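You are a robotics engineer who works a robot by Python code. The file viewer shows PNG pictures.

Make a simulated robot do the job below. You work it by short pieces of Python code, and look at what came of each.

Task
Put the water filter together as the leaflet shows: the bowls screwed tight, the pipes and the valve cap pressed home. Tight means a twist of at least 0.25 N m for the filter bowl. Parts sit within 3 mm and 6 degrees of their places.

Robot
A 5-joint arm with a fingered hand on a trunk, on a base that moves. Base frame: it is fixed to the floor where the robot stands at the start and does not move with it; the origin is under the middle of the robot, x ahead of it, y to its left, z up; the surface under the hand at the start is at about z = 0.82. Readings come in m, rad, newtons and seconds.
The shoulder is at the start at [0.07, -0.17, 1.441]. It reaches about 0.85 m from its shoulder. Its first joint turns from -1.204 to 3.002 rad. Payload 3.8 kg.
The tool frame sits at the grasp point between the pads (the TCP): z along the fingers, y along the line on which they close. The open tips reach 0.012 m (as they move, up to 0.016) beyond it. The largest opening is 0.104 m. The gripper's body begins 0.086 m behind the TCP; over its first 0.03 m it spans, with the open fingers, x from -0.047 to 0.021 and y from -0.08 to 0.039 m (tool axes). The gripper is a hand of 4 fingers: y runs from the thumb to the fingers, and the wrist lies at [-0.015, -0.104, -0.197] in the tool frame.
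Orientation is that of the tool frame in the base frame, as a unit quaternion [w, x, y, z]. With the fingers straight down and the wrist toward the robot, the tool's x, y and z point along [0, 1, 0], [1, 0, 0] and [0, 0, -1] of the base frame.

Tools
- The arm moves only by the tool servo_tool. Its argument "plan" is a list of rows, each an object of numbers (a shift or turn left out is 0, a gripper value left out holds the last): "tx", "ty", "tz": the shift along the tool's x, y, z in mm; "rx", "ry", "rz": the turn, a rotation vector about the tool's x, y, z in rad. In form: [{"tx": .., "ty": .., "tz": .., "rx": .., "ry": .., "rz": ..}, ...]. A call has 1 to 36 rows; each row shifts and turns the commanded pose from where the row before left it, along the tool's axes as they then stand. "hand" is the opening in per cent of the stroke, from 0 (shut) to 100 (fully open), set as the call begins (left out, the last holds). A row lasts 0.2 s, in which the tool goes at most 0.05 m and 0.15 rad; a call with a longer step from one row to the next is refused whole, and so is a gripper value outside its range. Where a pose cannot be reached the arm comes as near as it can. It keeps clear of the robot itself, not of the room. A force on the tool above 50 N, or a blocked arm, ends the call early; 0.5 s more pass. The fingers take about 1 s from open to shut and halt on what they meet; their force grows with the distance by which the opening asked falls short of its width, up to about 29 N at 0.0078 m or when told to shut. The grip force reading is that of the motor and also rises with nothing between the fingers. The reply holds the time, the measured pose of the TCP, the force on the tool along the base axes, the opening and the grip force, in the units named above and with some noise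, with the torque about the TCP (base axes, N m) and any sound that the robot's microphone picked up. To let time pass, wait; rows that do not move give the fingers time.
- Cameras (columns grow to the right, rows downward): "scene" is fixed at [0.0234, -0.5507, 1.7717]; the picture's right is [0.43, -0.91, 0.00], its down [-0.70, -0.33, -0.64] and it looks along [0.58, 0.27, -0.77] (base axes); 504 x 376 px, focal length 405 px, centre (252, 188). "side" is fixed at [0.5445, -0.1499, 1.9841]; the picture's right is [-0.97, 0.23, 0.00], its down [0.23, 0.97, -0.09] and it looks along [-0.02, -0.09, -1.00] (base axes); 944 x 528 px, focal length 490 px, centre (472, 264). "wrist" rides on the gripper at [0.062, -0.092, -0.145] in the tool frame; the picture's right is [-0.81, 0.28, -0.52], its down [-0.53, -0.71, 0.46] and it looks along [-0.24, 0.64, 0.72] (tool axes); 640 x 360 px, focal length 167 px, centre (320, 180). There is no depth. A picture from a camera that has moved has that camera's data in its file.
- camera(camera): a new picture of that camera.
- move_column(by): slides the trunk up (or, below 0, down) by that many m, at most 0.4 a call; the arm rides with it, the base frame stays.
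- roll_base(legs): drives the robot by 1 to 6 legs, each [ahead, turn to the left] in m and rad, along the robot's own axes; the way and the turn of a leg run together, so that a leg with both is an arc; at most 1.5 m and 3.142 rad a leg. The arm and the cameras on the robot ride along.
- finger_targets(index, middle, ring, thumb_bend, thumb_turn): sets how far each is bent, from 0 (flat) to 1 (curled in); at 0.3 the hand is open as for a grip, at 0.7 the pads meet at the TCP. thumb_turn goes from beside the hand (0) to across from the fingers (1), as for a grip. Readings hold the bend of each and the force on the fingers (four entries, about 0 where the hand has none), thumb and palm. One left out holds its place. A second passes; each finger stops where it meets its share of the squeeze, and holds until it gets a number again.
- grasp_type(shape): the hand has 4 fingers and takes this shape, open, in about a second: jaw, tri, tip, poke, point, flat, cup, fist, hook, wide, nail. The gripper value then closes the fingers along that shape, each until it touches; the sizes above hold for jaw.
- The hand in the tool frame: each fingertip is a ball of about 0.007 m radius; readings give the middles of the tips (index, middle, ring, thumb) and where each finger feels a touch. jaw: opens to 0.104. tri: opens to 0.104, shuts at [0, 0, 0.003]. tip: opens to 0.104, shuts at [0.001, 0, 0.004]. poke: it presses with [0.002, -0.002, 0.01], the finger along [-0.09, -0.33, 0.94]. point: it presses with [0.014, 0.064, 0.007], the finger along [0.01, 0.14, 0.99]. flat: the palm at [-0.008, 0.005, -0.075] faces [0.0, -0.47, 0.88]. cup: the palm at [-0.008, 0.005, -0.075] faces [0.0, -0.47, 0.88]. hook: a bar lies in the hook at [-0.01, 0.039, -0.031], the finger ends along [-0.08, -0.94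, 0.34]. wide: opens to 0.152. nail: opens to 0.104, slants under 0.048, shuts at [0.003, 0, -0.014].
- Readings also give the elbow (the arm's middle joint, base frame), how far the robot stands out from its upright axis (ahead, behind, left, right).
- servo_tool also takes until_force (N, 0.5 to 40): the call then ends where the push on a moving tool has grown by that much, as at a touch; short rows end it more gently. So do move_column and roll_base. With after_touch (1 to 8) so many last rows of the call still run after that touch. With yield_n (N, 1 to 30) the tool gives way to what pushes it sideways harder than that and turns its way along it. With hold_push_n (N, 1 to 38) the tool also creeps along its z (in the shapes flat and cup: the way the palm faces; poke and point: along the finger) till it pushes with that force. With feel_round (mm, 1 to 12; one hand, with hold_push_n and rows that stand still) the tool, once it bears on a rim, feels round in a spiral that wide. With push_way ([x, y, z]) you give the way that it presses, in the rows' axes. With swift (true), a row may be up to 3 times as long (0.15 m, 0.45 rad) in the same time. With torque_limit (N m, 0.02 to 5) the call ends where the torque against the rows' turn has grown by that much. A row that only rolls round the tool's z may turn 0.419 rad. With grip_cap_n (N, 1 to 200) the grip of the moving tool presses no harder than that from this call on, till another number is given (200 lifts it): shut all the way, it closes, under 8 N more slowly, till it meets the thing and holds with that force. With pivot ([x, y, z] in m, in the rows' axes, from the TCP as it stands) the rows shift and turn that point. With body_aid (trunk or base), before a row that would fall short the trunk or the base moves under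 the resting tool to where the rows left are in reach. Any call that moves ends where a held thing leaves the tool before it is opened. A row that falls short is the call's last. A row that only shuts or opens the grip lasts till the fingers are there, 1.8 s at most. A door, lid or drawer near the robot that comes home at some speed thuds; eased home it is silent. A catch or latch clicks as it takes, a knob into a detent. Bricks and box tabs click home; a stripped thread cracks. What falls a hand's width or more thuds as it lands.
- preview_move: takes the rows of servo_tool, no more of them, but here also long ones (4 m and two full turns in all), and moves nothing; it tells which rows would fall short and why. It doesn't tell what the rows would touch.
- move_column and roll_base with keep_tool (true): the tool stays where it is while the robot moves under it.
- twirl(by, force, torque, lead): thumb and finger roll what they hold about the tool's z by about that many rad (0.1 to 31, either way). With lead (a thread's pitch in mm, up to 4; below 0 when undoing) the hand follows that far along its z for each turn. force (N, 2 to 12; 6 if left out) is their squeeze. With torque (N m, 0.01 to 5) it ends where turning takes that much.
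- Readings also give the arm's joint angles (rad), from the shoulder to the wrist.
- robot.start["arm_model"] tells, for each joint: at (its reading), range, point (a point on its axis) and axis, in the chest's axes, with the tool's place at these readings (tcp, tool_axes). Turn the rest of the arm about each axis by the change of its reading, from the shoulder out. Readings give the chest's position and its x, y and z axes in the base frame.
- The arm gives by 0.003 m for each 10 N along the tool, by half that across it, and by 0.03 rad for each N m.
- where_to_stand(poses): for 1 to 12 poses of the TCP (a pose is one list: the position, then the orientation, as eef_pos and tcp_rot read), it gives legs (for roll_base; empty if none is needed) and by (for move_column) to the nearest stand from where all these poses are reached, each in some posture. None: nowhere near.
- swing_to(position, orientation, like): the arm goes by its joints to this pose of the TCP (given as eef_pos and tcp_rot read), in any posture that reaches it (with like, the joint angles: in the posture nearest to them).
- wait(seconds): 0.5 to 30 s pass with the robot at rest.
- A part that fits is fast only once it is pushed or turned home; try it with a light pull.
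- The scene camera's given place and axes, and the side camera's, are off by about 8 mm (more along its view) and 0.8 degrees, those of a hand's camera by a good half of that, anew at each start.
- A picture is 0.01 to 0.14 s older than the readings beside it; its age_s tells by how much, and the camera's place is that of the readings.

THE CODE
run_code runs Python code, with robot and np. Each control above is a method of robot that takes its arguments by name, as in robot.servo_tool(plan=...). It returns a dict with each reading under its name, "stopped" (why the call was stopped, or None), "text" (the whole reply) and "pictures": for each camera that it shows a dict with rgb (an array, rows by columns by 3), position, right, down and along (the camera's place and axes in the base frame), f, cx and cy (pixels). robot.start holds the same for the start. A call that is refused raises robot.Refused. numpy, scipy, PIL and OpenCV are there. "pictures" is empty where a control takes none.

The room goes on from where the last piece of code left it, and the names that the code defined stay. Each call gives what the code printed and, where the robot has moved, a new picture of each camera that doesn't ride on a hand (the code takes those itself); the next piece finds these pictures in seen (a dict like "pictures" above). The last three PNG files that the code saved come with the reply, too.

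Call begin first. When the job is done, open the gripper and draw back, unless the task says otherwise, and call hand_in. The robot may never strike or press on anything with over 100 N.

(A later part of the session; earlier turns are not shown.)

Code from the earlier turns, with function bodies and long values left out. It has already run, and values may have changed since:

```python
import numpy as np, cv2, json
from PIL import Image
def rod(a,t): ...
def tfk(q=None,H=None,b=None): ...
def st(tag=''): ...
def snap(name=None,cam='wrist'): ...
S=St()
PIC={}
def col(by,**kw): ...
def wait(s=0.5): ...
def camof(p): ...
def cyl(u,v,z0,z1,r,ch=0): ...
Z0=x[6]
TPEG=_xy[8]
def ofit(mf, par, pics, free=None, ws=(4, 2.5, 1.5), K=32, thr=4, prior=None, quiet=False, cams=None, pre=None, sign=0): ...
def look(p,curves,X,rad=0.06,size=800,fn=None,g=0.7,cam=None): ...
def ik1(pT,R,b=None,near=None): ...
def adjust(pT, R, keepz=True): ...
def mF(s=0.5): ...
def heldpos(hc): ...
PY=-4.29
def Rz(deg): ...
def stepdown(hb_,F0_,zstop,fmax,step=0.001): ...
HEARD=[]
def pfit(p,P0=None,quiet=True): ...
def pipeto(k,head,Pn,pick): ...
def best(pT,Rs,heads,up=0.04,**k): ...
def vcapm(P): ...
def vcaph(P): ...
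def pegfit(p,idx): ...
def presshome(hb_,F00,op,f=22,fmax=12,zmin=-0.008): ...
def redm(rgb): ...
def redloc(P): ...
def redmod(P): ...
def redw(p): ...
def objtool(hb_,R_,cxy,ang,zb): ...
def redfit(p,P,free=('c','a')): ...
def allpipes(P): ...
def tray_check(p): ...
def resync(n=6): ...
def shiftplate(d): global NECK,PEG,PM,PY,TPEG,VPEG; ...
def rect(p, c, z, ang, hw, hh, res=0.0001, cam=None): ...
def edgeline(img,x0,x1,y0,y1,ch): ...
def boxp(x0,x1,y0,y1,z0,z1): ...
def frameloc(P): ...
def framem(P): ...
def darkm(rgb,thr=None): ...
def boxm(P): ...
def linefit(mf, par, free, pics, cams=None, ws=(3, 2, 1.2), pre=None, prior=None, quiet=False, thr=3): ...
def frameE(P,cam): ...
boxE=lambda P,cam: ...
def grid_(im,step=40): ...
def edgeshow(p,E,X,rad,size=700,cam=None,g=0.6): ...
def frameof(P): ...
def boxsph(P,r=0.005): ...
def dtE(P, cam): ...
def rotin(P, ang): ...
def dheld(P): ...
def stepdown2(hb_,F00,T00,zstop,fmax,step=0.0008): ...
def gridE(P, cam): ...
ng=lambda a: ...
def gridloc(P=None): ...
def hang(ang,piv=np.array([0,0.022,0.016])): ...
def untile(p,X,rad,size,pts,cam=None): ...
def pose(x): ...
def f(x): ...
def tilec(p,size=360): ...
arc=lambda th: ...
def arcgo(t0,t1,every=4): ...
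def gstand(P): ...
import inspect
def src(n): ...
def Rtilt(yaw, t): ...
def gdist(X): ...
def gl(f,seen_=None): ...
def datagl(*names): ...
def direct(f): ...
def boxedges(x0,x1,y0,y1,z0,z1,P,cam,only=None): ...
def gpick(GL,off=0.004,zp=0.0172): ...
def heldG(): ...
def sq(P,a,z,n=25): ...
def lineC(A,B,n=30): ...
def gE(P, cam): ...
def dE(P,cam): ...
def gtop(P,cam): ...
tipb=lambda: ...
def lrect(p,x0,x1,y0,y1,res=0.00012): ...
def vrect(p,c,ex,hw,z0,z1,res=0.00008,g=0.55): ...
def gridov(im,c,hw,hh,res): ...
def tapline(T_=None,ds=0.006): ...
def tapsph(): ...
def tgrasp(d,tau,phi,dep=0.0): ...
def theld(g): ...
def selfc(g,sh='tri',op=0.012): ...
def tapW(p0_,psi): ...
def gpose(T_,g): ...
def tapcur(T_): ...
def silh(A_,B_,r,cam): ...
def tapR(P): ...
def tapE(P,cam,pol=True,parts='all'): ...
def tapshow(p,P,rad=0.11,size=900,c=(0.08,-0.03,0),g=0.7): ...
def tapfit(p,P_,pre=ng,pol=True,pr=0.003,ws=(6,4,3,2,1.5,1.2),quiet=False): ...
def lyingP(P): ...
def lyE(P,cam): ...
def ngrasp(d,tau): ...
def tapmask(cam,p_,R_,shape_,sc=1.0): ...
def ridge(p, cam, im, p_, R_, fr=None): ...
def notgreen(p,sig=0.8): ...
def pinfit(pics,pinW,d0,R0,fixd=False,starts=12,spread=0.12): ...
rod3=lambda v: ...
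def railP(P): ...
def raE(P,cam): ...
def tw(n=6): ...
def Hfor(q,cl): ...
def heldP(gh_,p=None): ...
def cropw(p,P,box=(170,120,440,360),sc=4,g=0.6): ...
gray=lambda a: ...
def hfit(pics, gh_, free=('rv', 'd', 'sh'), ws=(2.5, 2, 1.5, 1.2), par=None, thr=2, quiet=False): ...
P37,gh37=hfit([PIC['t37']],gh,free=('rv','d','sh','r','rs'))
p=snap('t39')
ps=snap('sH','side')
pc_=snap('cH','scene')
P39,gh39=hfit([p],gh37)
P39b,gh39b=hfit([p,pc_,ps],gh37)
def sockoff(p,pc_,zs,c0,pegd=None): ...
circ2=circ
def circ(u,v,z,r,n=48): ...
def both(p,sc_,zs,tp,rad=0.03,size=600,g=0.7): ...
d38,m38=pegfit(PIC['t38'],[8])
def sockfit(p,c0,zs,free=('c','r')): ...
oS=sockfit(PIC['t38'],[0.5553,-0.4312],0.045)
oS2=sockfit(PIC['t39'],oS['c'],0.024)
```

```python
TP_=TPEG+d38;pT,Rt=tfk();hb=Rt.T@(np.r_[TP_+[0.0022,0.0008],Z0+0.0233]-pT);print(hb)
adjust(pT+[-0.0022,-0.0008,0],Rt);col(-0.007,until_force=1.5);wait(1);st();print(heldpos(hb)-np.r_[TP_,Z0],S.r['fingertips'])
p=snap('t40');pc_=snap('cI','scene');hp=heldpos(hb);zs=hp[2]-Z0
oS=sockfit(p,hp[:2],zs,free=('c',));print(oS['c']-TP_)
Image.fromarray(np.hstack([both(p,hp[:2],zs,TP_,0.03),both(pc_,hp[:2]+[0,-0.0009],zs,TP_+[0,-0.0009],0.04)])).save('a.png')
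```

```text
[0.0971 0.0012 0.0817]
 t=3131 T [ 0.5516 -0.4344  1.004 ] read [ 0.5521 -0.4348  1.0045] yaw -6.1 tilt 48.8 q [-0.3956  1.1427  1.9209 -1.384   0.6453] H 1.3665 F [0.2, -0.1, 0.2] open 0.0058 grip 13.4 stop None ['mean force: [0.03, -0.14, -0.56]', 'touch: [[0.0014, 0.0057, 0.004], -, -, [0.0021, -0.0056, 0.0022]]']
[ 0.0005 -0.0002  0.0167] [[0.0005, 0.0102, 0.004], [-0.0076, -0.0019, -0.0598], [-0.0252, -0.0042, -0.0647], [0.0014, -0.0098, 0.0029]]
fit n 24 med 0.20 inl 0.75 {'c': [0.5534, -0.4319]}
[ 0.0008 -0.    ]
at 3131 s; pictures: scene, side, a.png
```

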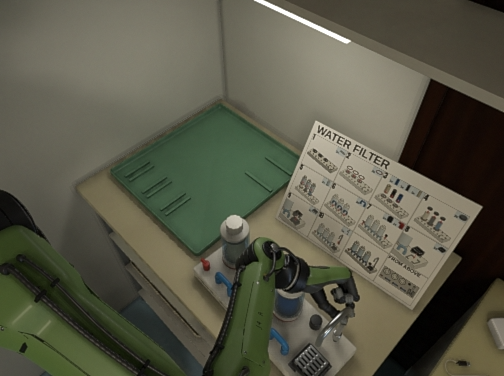

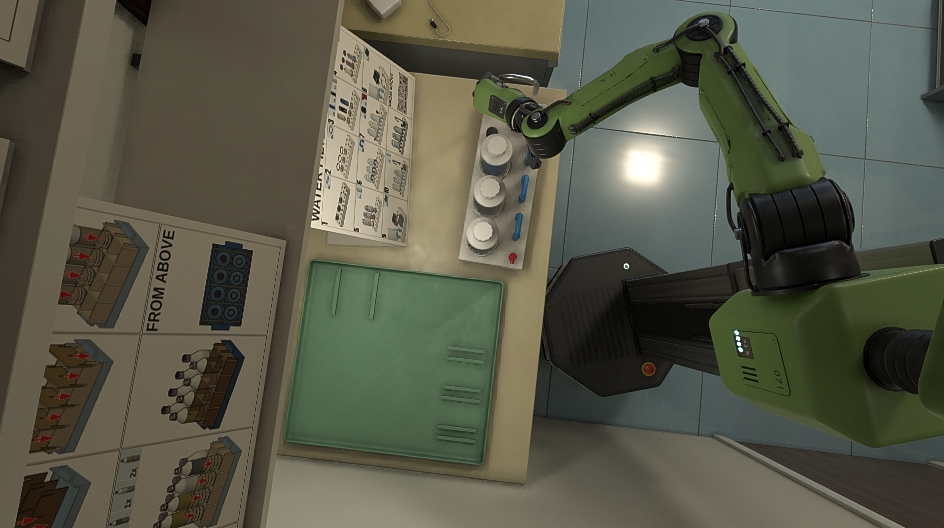

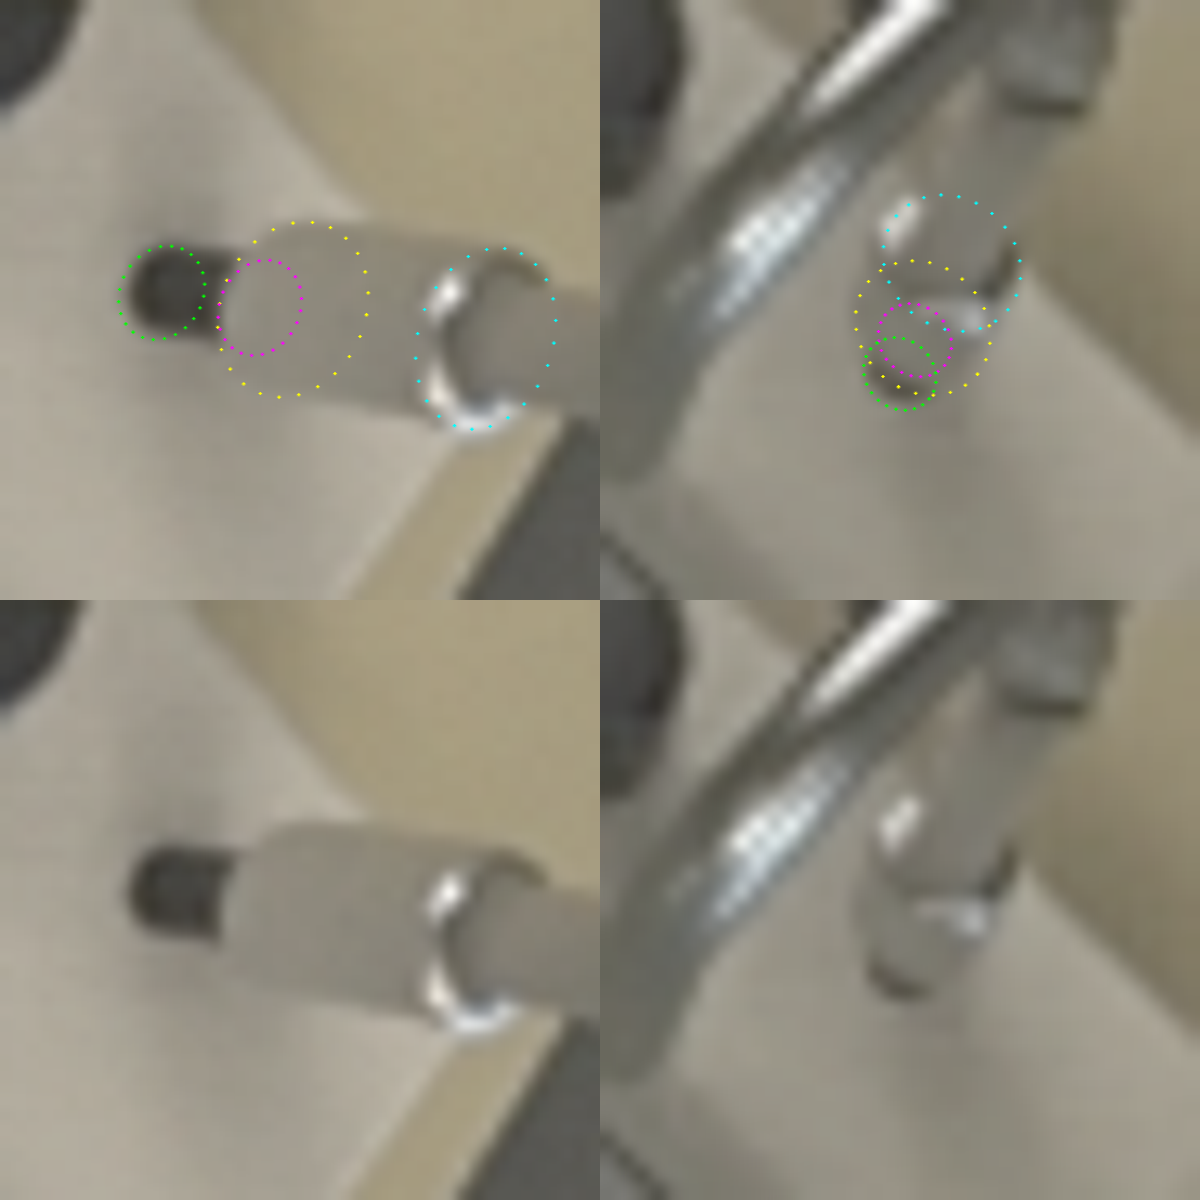

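```python
pT,Rt=tfk();adjust(pT+[-0.0007,-0.0003,0],Rt);print(heldpos(hb)-np.r_[TP_,Z0]);Fb=mF(1.0)
F_=stepdown(hb,Fb,0.004,1.5,0.001);st();print(HEARD[-2:],S.r['fingertips'])
p=snap('t41');pc_=snap('cJ','scene');hp=heldpos(hb);zs=hp[2]-Z0
Image.fromarray(np.hstack([both(p,hp[:2],zs,TP_,0.03),both(pc_,hp[:2]+[0,-0.0005],zs,TP_+[0,-0.0005],0.04)])).save('a.png')
```

```text
[-0.     -0.0003  0.0166]
15.6:[0.3, -0.4, 0.3]
14.6:[0.2, -0.3, -0.0]
13.6:[-0.1, -0.2, 0.5]
12.6:[0.3, -0.2, 0.0]
11.6:[0.2, -0.1, 0.2]
10.7:[-0.2, -0.0, 0.7]
9.7:[-0.3, -0.3, 0.5]
8.6:[-0.1, 0.0, -0.1]
7.7:[0.2, -0.2, 0.1]
6.6:[0.0, -0.2, 0.2]
5.6:[0.5, -0.4, -0.4]
4.6:[0.2, -0.5, -0.0]
4.0:[0.0, -0.1, 0.1]
 t=3148 T [ 0.5513 -0.4348  0.9913] read [ 0.5517 -0.436   0.9906] yaw -6.1 tilt 48.7 q [-0.4002  1.1456  1.9203 -1.3807  0.6509] H 1.3543 F [-0.2, -0.7, -0.6] open 0.0055 grip 13.6 stop None ['mean force: [0.02, 0.08, -0.64]', 'touch: [[0.0026, 0.0057, 0.0027], -, -, [0.001, -0.0052, 0.0019]]']
[(2237.4, 'heard: pop'), (2331.0, 'heard: snap')] [[0.0005, 0.0102, 0.004], [-0.0076, -0.0019, -0.0598], [-0.0252, -0.0042, -0.0647], [0.0007, -0.0102, 0.0031]]
at 3147 s; pictures: scene, side, a.png
```

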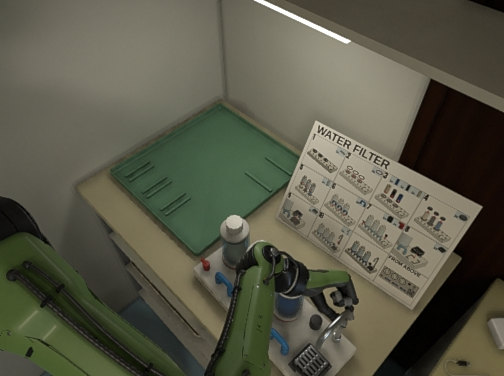

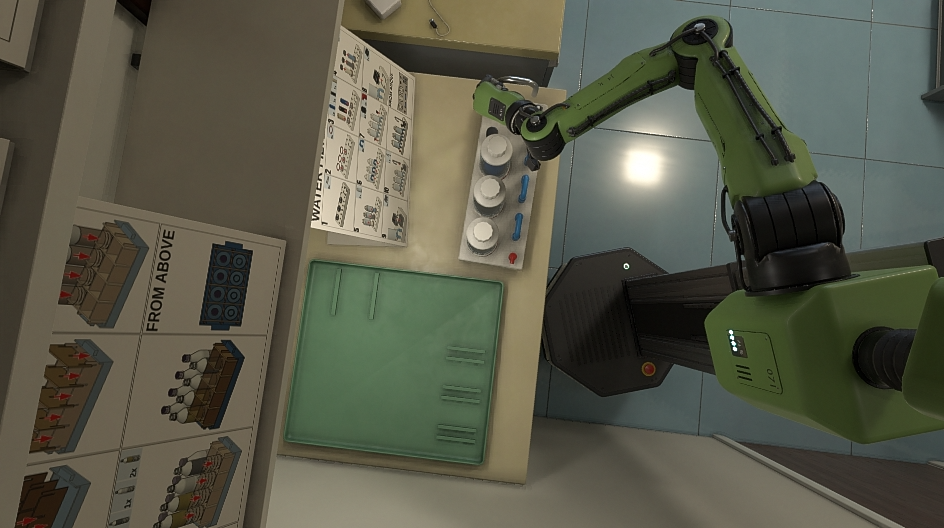

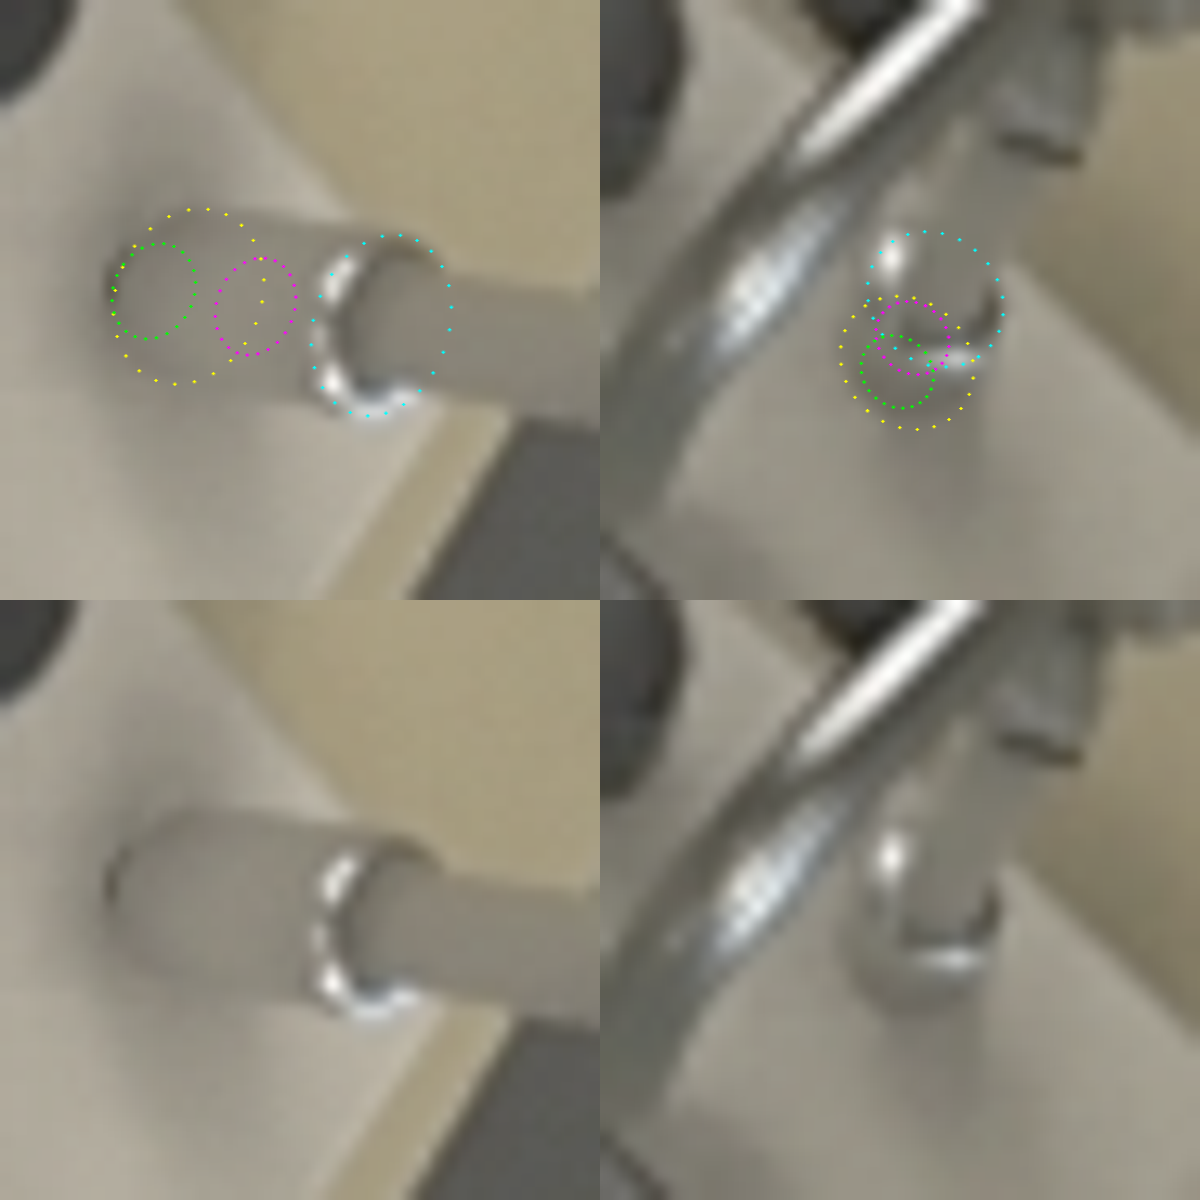

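```python
def standfit(pics,P0_s,free=('rv',),ws=(2,1.5,1.2),thr=2,pr=0.0006):
    return linefit(lambda P,c:tapE(P,c,False),P0_s,list(free),pics,pre=gray,ws=ws,prior={'rv':0.05,'p':pr},thr=thr)
def report(P):
    R_=tapR(P);print('   lean u,v %.1f %.1f deg  spout yaw %.1f (plate %.1f)  foot'%(np.degrees(R_[0,0]),np.degrees(R_[1,0]),np.degrees(np.arctan2(R_[1,1],R_[0,1])),PY),((P['p']-np.r_[TP_,Z0])*1e3).round(1))
ps=snap('sI','side');P0_s=heldP(gh39b,PIC['t41']);P0_s['p']=np.r_[TP_,Z0+0.004];report(P0_s)
for nm,pics in (('wrist',[p]),('side',[ps]),('scene',[pc_]),('all',[p,ps,pc_])):
    print(nm);o_=standfit(pics,P0_s,('rv','p'));report(o_)
Image.fromarray(np.hstack([tapshow(k,o_,0.09,900,c=(0.13,-0.04,0)) for k in (ps,pc_)])).save('a.png')
Image.fromarray(cropw(p,o_,sc=4)).save('b.png')
```

```text
lean u,v -0.6 -0.7 deg  spout yaw -4.0 (plate -4.4)  foot [0. 0. 4.]
wrist
linefit n 142 med 0.24 {'rv': [0.0037, 0.006, 0.057], 'p': [0.5529, -0.4318, 0.8652]}
   lean u,v -0.2 -0.9 deg  spout yaw -0.8 (plate -4.4)  foot [0.3 0.1 4.8]
side
linefit n 44 med 0.25 {'rv': [0.0166, -0.0381, 0.0017], 'p': [0.5593, -0.4319, 0.8645]}
   lean u,v -2.8 -1.7 deg  spout yaw -4.0 (plate -4.4)  foot [ 6.7 -0.   4. ]
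scene
linefit n 36 med 0.48 {'rv': [0.0027, 0.0099, 0.0037], 'p': [0.5527, -0.432, 0.8645]}
   lean u,v -0.1 -0.9 deg  spout yaw -3.8 (plate -4.4)  foot [ 0.  -0.1  4. ]
all
linefit n 212 med 0.30 {'rv': [0.005, 0.0067, 0.0071], 'p': [0.553, -0.4318, 0.8655]}
   lean u,v -0.2 -1.0 deg  spout yaw -3.6 (plate -4.4)  foot [0.3 0.1 5. ]
at 3147 s; pictures: a.png, b.png
```

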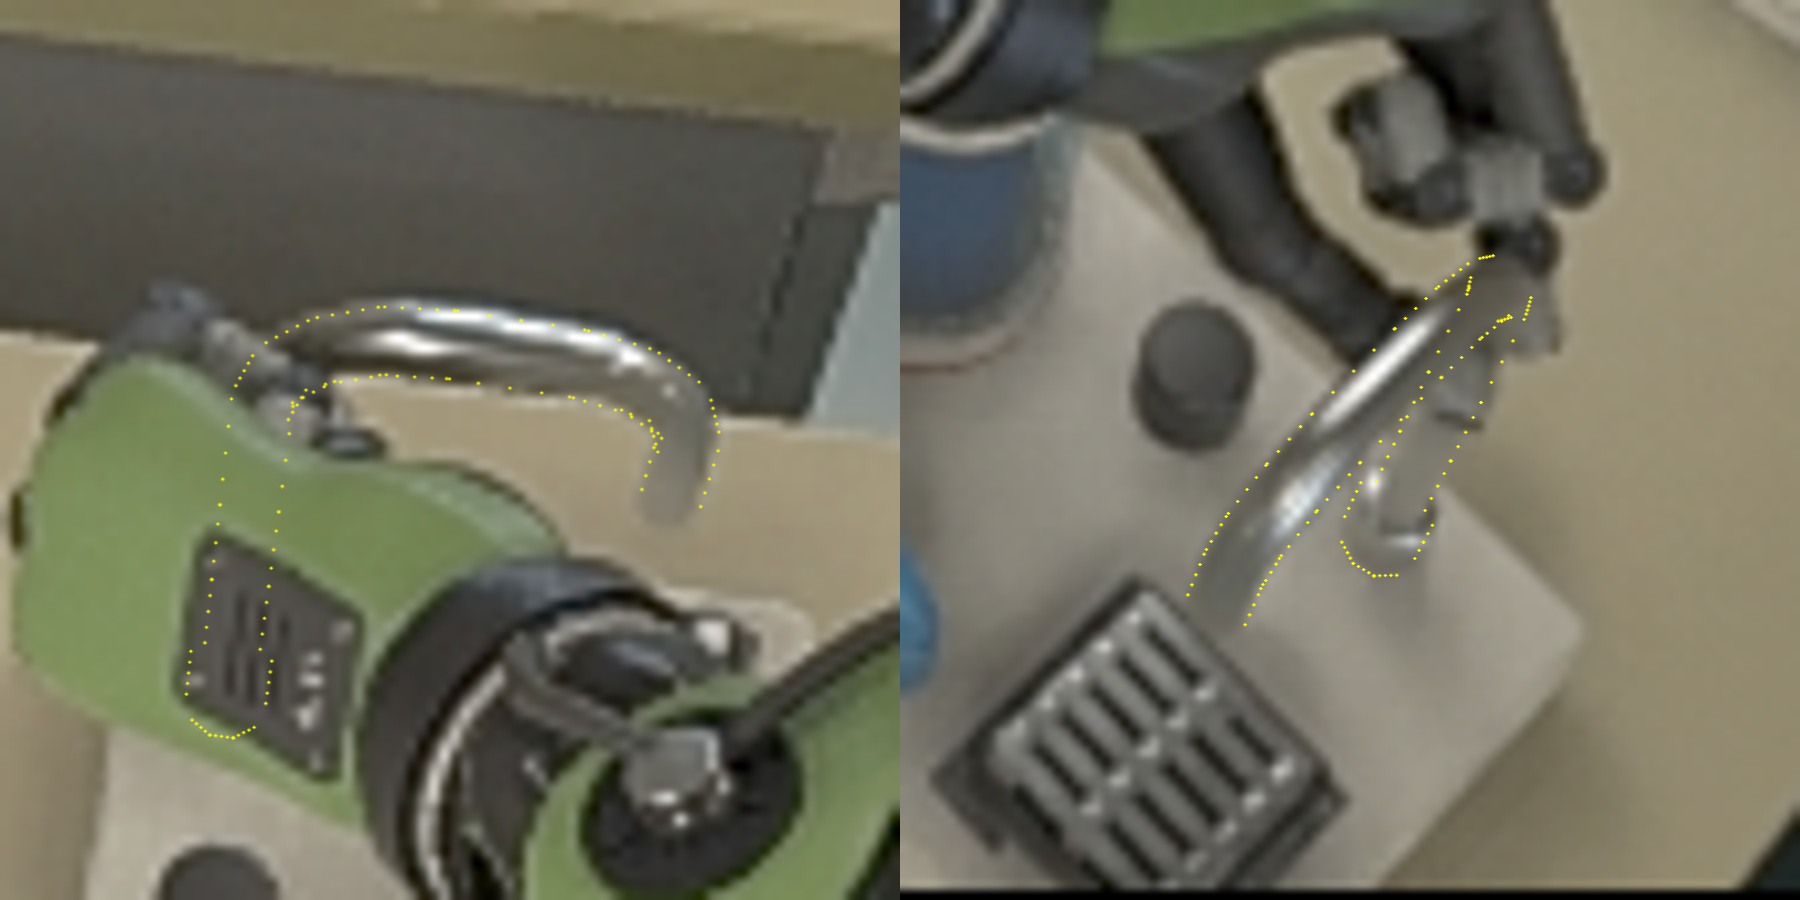

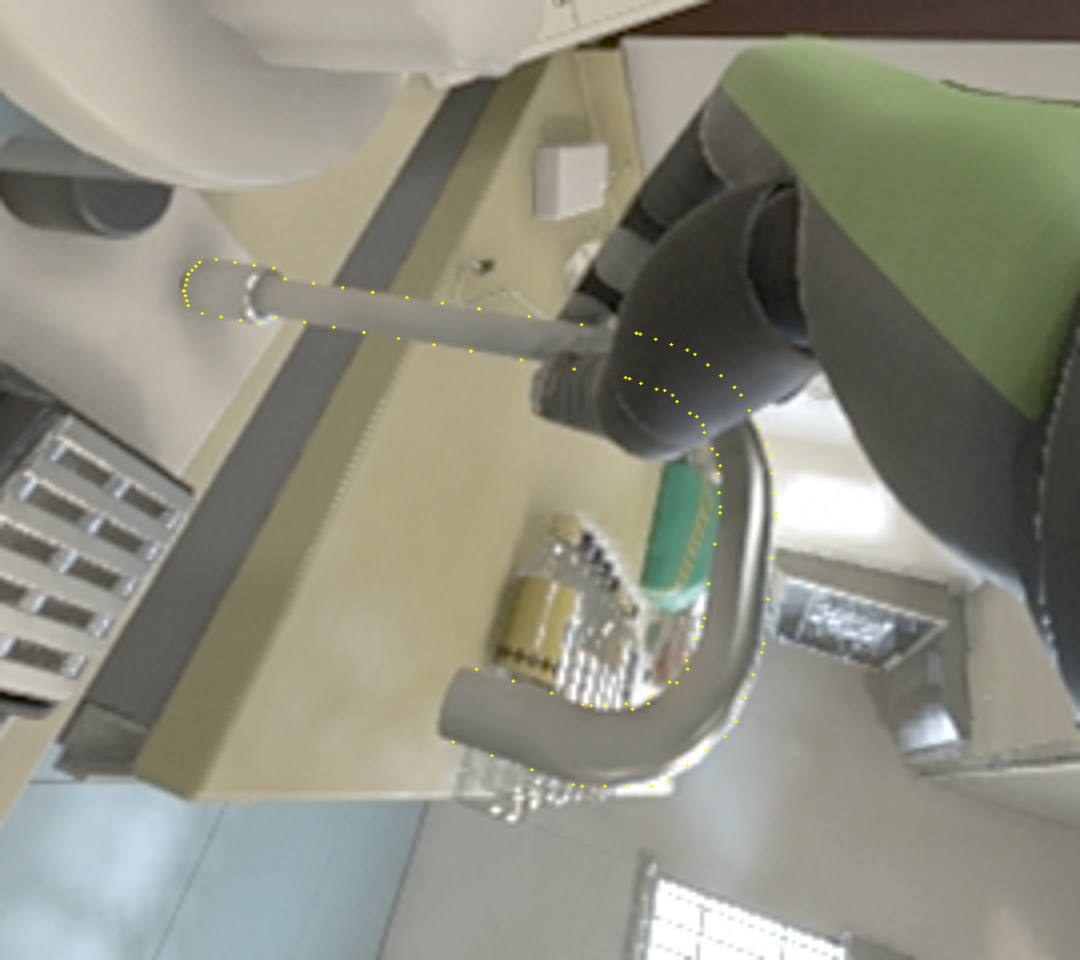

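```python
pT,Rt=tfk();Rc=Rz(-0.6)@rod(np.array([1.,0,0]),np.radians(-0.9));foot=heldpos(hb)
x=ik1(foot+Rc@(pT-foot),Rc@Rt);print((x-np.r_[S.q,S.H]).round(4),(Rc@np.array([0,0,1.])).round(4))
adjust(foot+Rc@(pT-foot),Rc@Rt);print(heldpos(hb)-np.r_[TP_,Z0],mF()-Fb)
nh=len(HEARD)
for i in range(14):
    col(-0.0007);F_=mF()-Fb;print('%.1f'%((heldpos(hb)[2]-Z0)*1e3),F_.round(1),HEARD[nh:],S.r['fingertips'][0],S.r['fingertips'][3])
    if F_[2]>6.5 or np.linalg.norm(F_[:2])>5 or len(HEARD)>nh: break
st()
```

```text
[ 0.0137  0.004   0.0197 -0.0412 -0.0118 -0.0091] [0.0002 0.0157 0.9999]
[ 0.0005 -0.0005  0.0041] [-0.7592 -0.3474  8.24  ]
3.7 [-0.7 -0.5  9.6] [] [0.0017, 0.0057, 0.0026] [-0.0008, -0.0065, 0.0014]
 t=3151 T [ 0.5515 -0.4326  0.9911] read [ 0.5512 -0.4304  0.9938] yaw -6.6 tilt 49.6 q [-0.3867  1.1506  1.9412 -1.4225  0.6399] H 1.3445 F [-0.5, 0.2, 9.3] open 0.0041 grip 13.5 stop None ['mean force: [-0.82, 0.01, 8.86]', 'touch: [[0.0033, 0.0037, -0.002], [-0.0117, 0.0017, -0.0322], [-0.026, -0.0073, -0.0423], [0.0007, -0.003, -0.0046]]']
at 3151 s; pictures: scene, side
```

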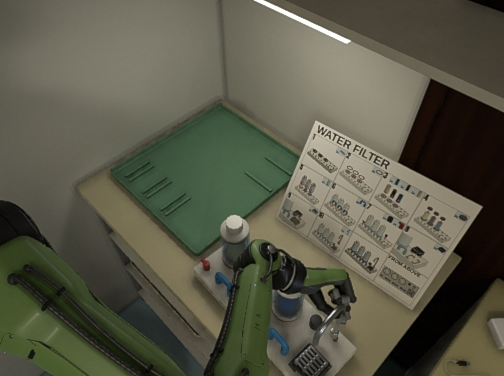

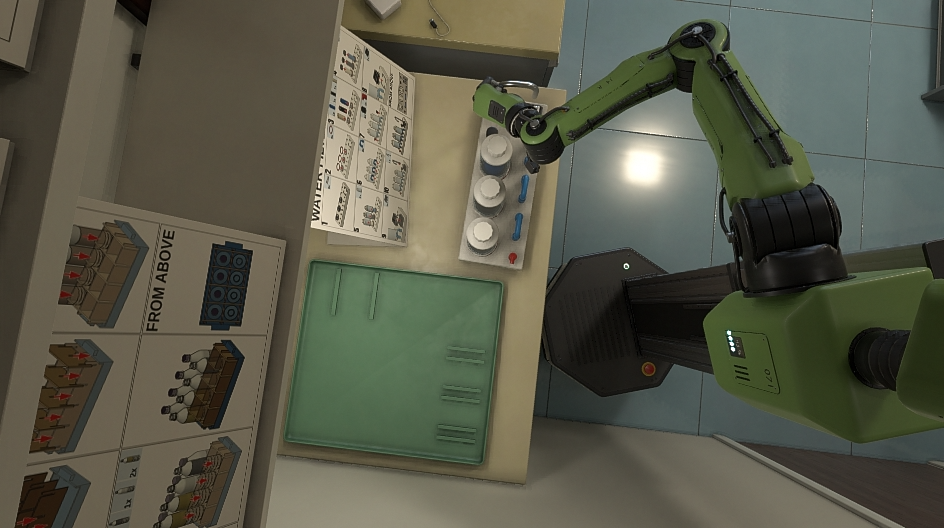

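```python
print(HEARD[-3:]);wait(1.0);print(S.r['text'])
p=snap('t42');pc_=snap('cK','scene');ps=snap('sJ','side')
Image.fromarray(np.hstack([both(p,TP_,0.0127,TP_,0.03),both(pc_,TP_+[0,-0.0005],0.0127,TP_+[0,-0.0005],0.04)])).save('a.png')
Image.fromarray(cropw(p,None,sc=4)).save('b.png')
Image.fromarray(np.hstack([tapshow(k,o_,0.09,900,c=(0.13,-0.04,0)) for k in (ps,pc_)])).save('c.png')
```

```text
[(2217.1, 'heard: snap'), (2237.4, 'heard: pop'), (2331.0, 'heard: snap')]
time_s: 3151.9
eef_pos: [0.3871, -0.5825, 0.9938]
tcp_rot: [0.226, 0.766, 0.487, -0.353]
ft_force: [-0.6, -0.3, 8.4]
mean force: [-0.89, -0.36, 9.03]
torque: [-0.02, 0.06, -0.03]
opening: 0.0041
gripper_force: 12.8
shape: tip
bend: [0.71, 1.0, 1.0, 0.68, 1.0]
finger forces: [8.9, 0.9, 3.7, 0.1, 11.7, 0.1]
fingertips: [[0.0017, 0.0057, 0.0026], [-0.0076, -0.0019, -0.0598], [-0.0259, -0.0034, -0.0658], [-0.0008, -0.0065, 0.0014]]
touch: [[0.0026, 0.0029, -0.0016], [-0.0119, 0.0018, -0.0315], [-0.0255, -0.0073, -0.0415], [0.0013, -0.0046, -0.0058]]
joint angles: [-0.382, 1.147, 0.0, 1.941, 0.0, -1.422, 0.634]
elbow: [0.0829, -0.4662, 1.2088]
trunk travel left (down, up): [-0.797, 0.143]
robot x, y, heading: [0.061, 0.0146, -0.046]
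stands out: [0.42, 0.272, 0.309, 0.595]
chest position: [0.0577, 0.0123, 1.3468]
chest axes: [[0.999, -0.0453, 0.0008], [0.0453, 0.999, -0.0008], [-0.0008, 0.0008, 1.0]]
at 3152 s; pictures: scene, side, a.png, b.png, c.png
```

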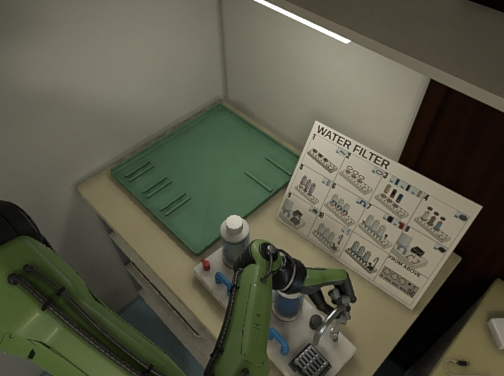

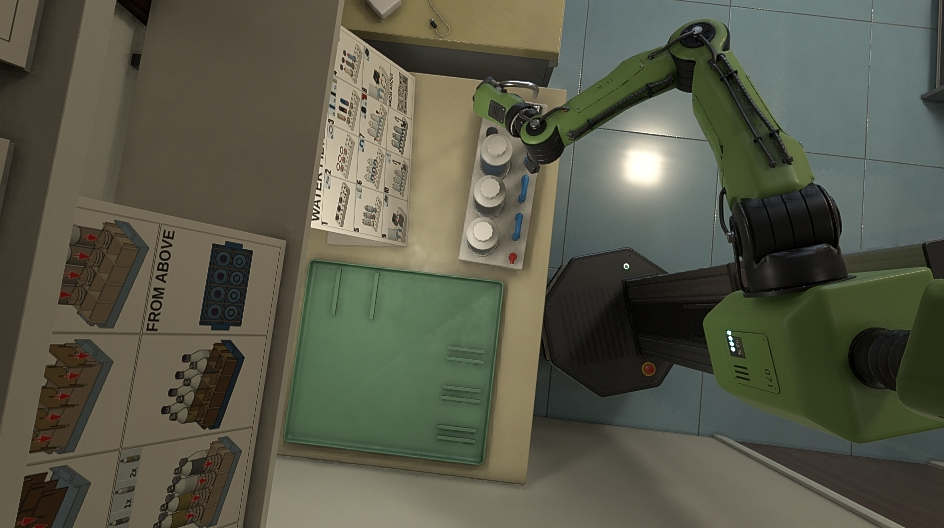

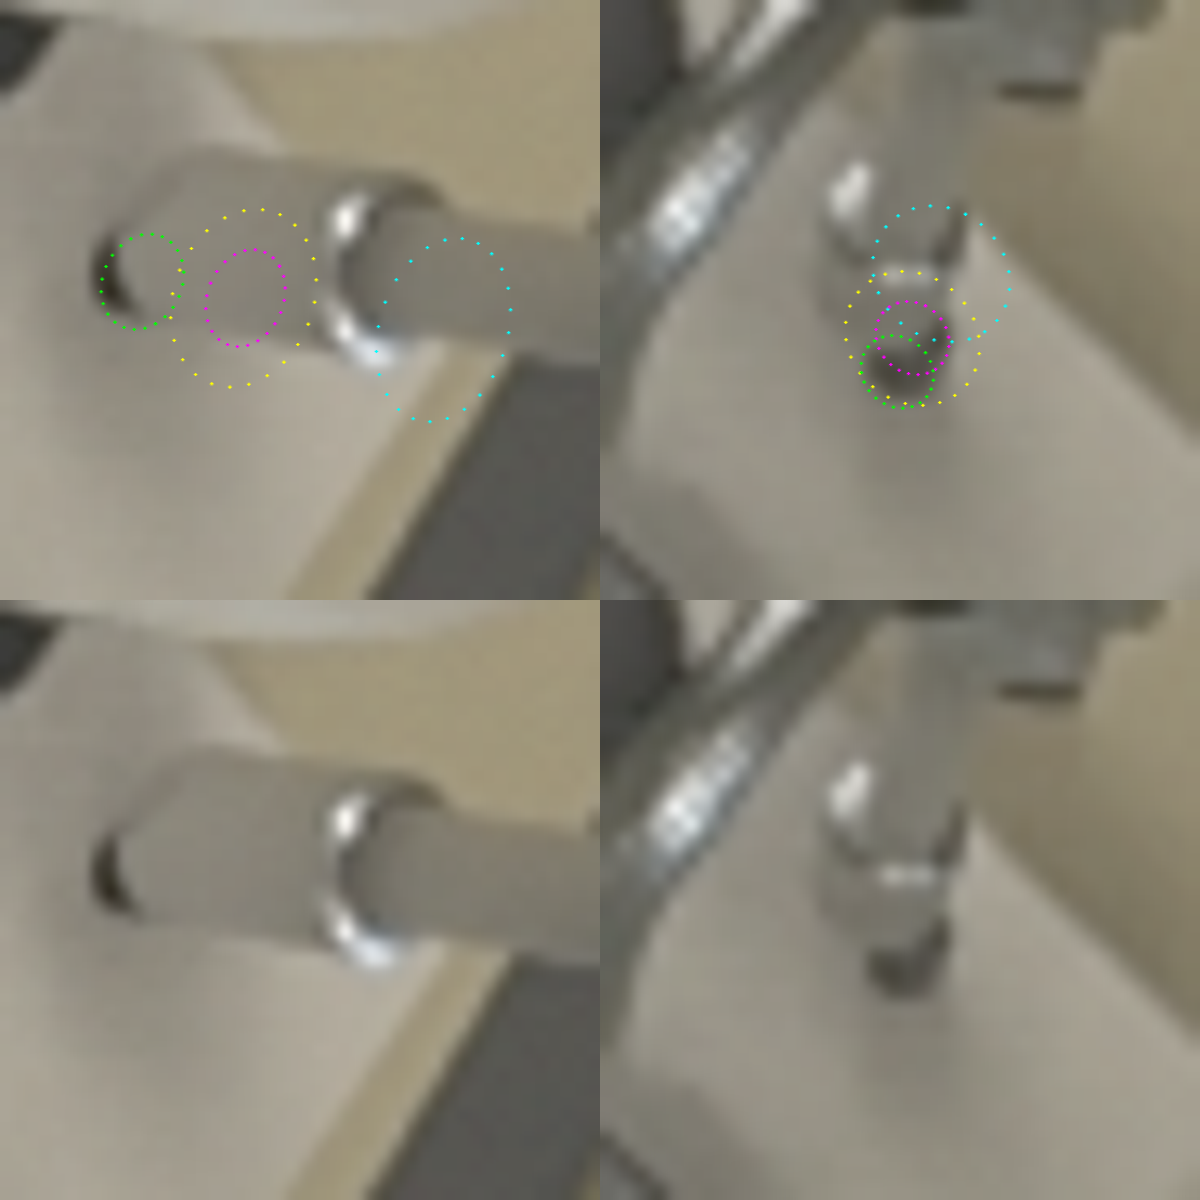

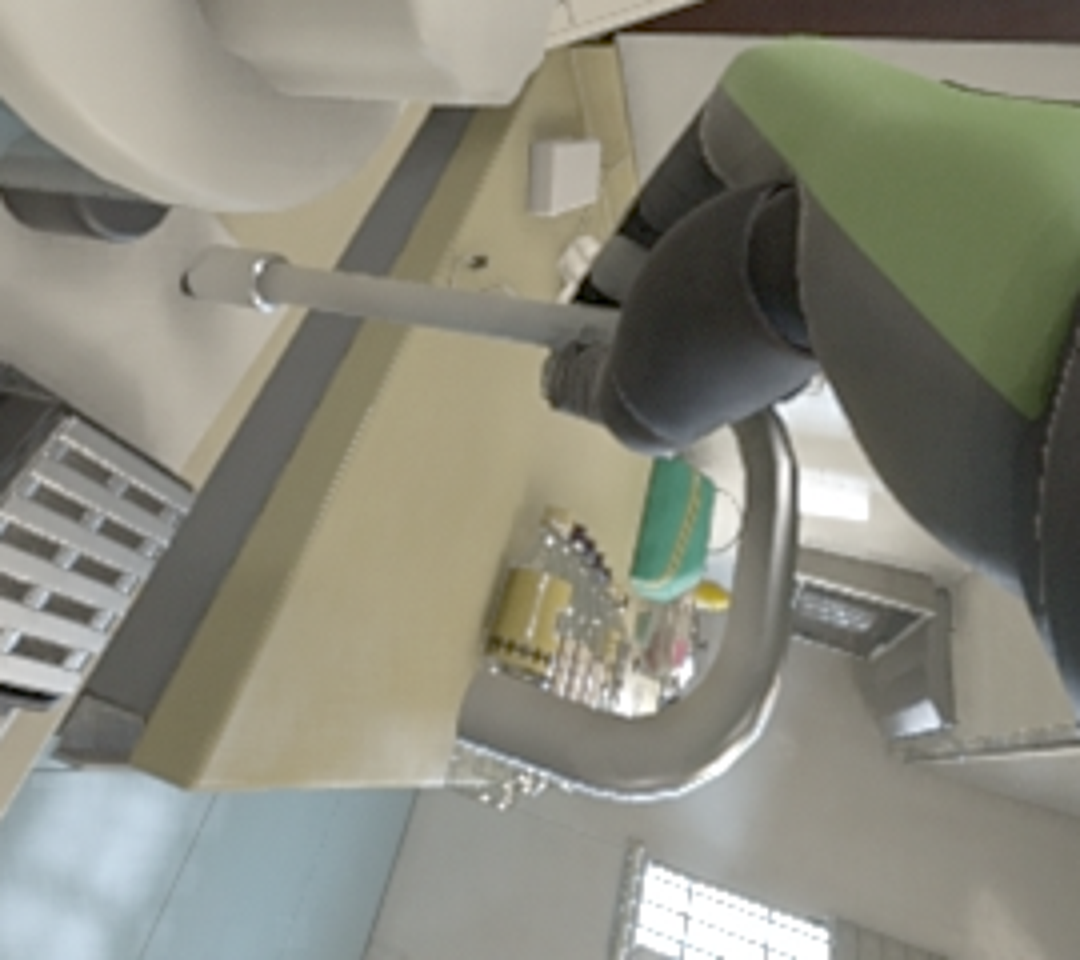

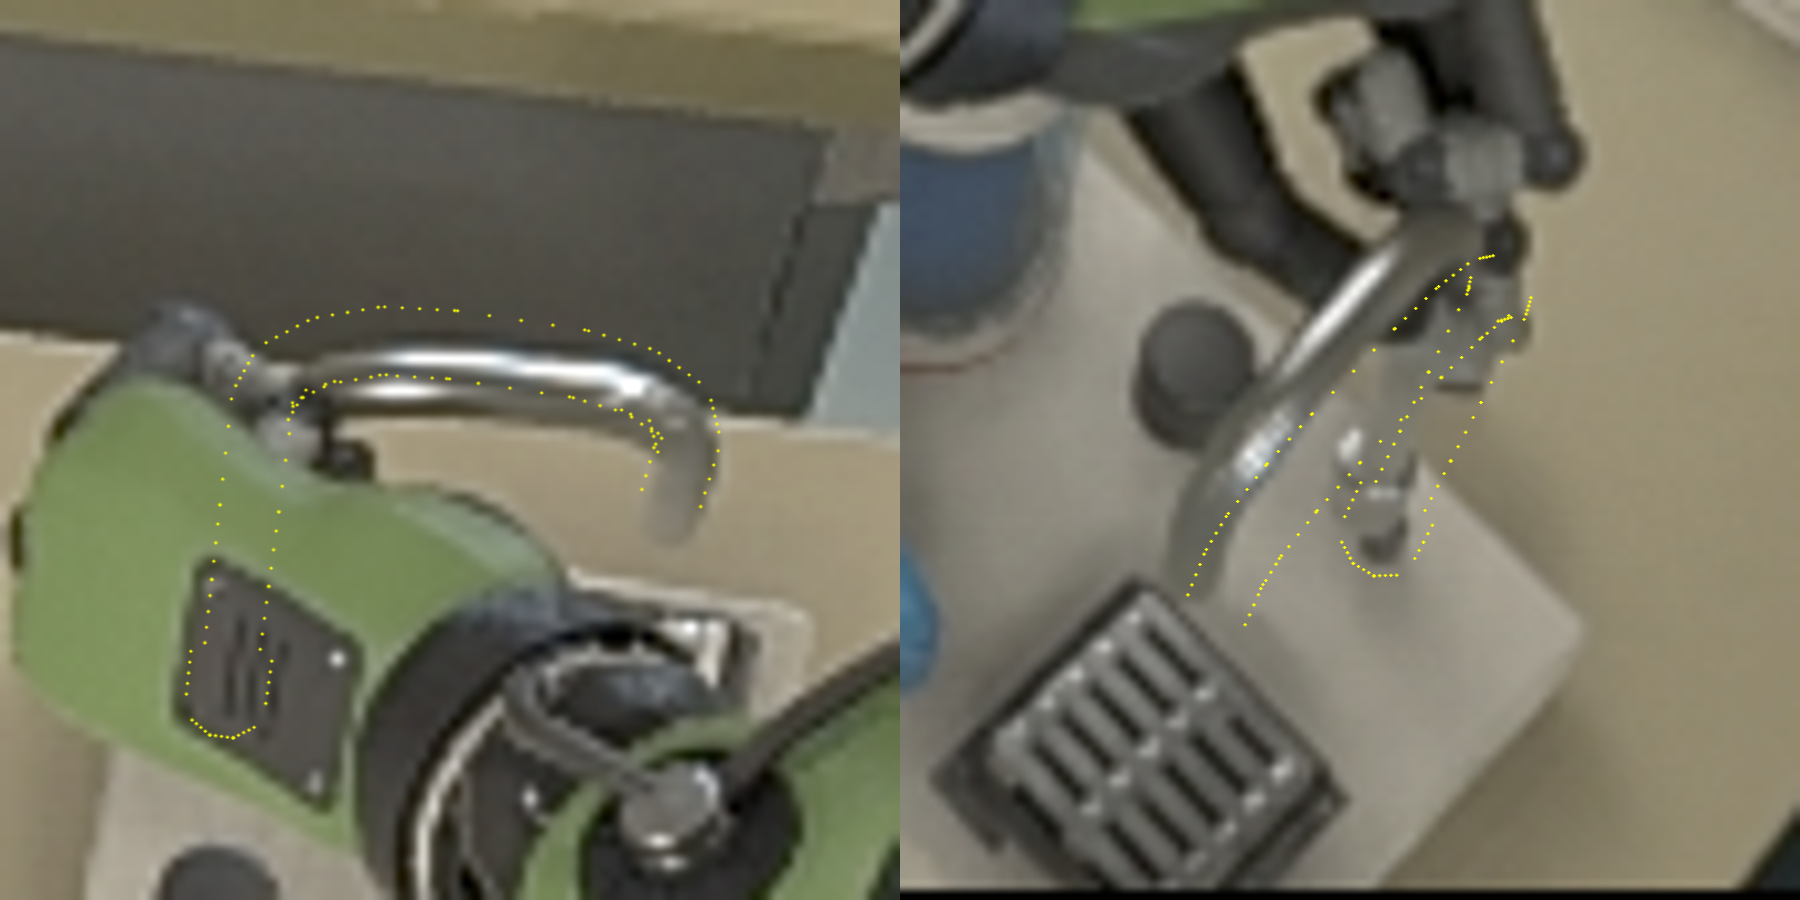

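```python
for i in range(7):
    col(0.001);F_=mF(0.8)-Fb;print('%.4f'%tfk()[0][2],F_.round(1),S.r['finger forces'],S.r.get('touch'))
    if F_[2]<1.2: break
st();print(S.r['fingertips'])
p=snap('t43');pc_=snap('cL','scene');ps=snap('sK','side')
Image.fromarray(np.hstack([both(p,TP_,0.0127,TP_,0.03),both(pc_,TP_+[0,-0.0005],0.0127,TP_+[0,-0.0005],0.04)])).save('a.png')
Image.fromarray(cropw(p,None,sc=4)).save('b.png')
```

```text
0.9923 [-0.6 -1.1  7.2] [8.7, 0.9, 2.9, 0.1, 12.1, 0.0] [[0.0026, 0.0028, -0.0017], [-0.0122, 0.0024, -0.032], [-0.0257, -0.0073, -0.0409], [0.0017, -0.0041, -0.0049]]
0.9933 [-0.7 -1.1  6.9] [8.5, 1.2, 2.8, 0.0, 12.1, 0.0] [[0.0032, 0.0032, -0.002], [-0.0123, 0.0025, -0.0317], [-0.0257, -0.0074, -0.0413], [0.0023, -0.0038, -0.0045]]
0.9945 [-1.1 -0.9  4.8] [8.3, 1.7, 2.5, 0.0, 12.1, 0.0] [[0.003, 0.0018, -0.0021], [-0.0124, 0.0009, -0.0324], [-0.0267, -0.007, -0.0405], [0.0026, -0.004, -0.0041]]
0.9955 [-0.5 -0.8  3.6] [9.6, 2.0, 1.6, 0.0, 11.0, 0.1] [[0.0029, 0.0018, -0.0016], [-0.0116, 0.0009, -0.0319], [-0.0256, -0.007, -0.0416], [0.003, -0.0036, -0.0039]]
0.9965 [-0.2 -0.5  2.3] [0.0, 1.7, 0.9, 0.1, 10.5, 0.0] [None, [-0.0117, 0.0017, -0.0328], [-0.0259, -0.0069, -0.0416], [0.0026, -0.0028, -0.0029]]
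0.9974 [-0.1 -0.5 -0. ] [0.7, 0.0, 0.1, 0.1, 0.1, 0.0] [[-0.0001, 0.0101, -0.0182], None, None, None]
 t=3160 T [ 0.5514 -0.4322  0.9974] read [ 0.5517 -0.4328  0.9971] yaw -6.6 tilt 49.7 q [-0.386   1.1506  1.9418 -1.4239  0.6381] H 1.3505 F [-0.5, -0.3, -0.3] open 0.0037 grip 13.0 stop None ['mean force: [-0.19, -0.27, -0.77]', 'touch: [[-0.0001, 0.0101, -0.0182], -, -, -]']
[[0.0024, 0.0031, 0.0032], [-0.0076, -0.0019, -0.0598], [-0.0253, -0.0035, -0.0651], [0.0, -0.0046, 0.0009]]
at 3160 s; pictures: scene, side, a.png, b.png
```

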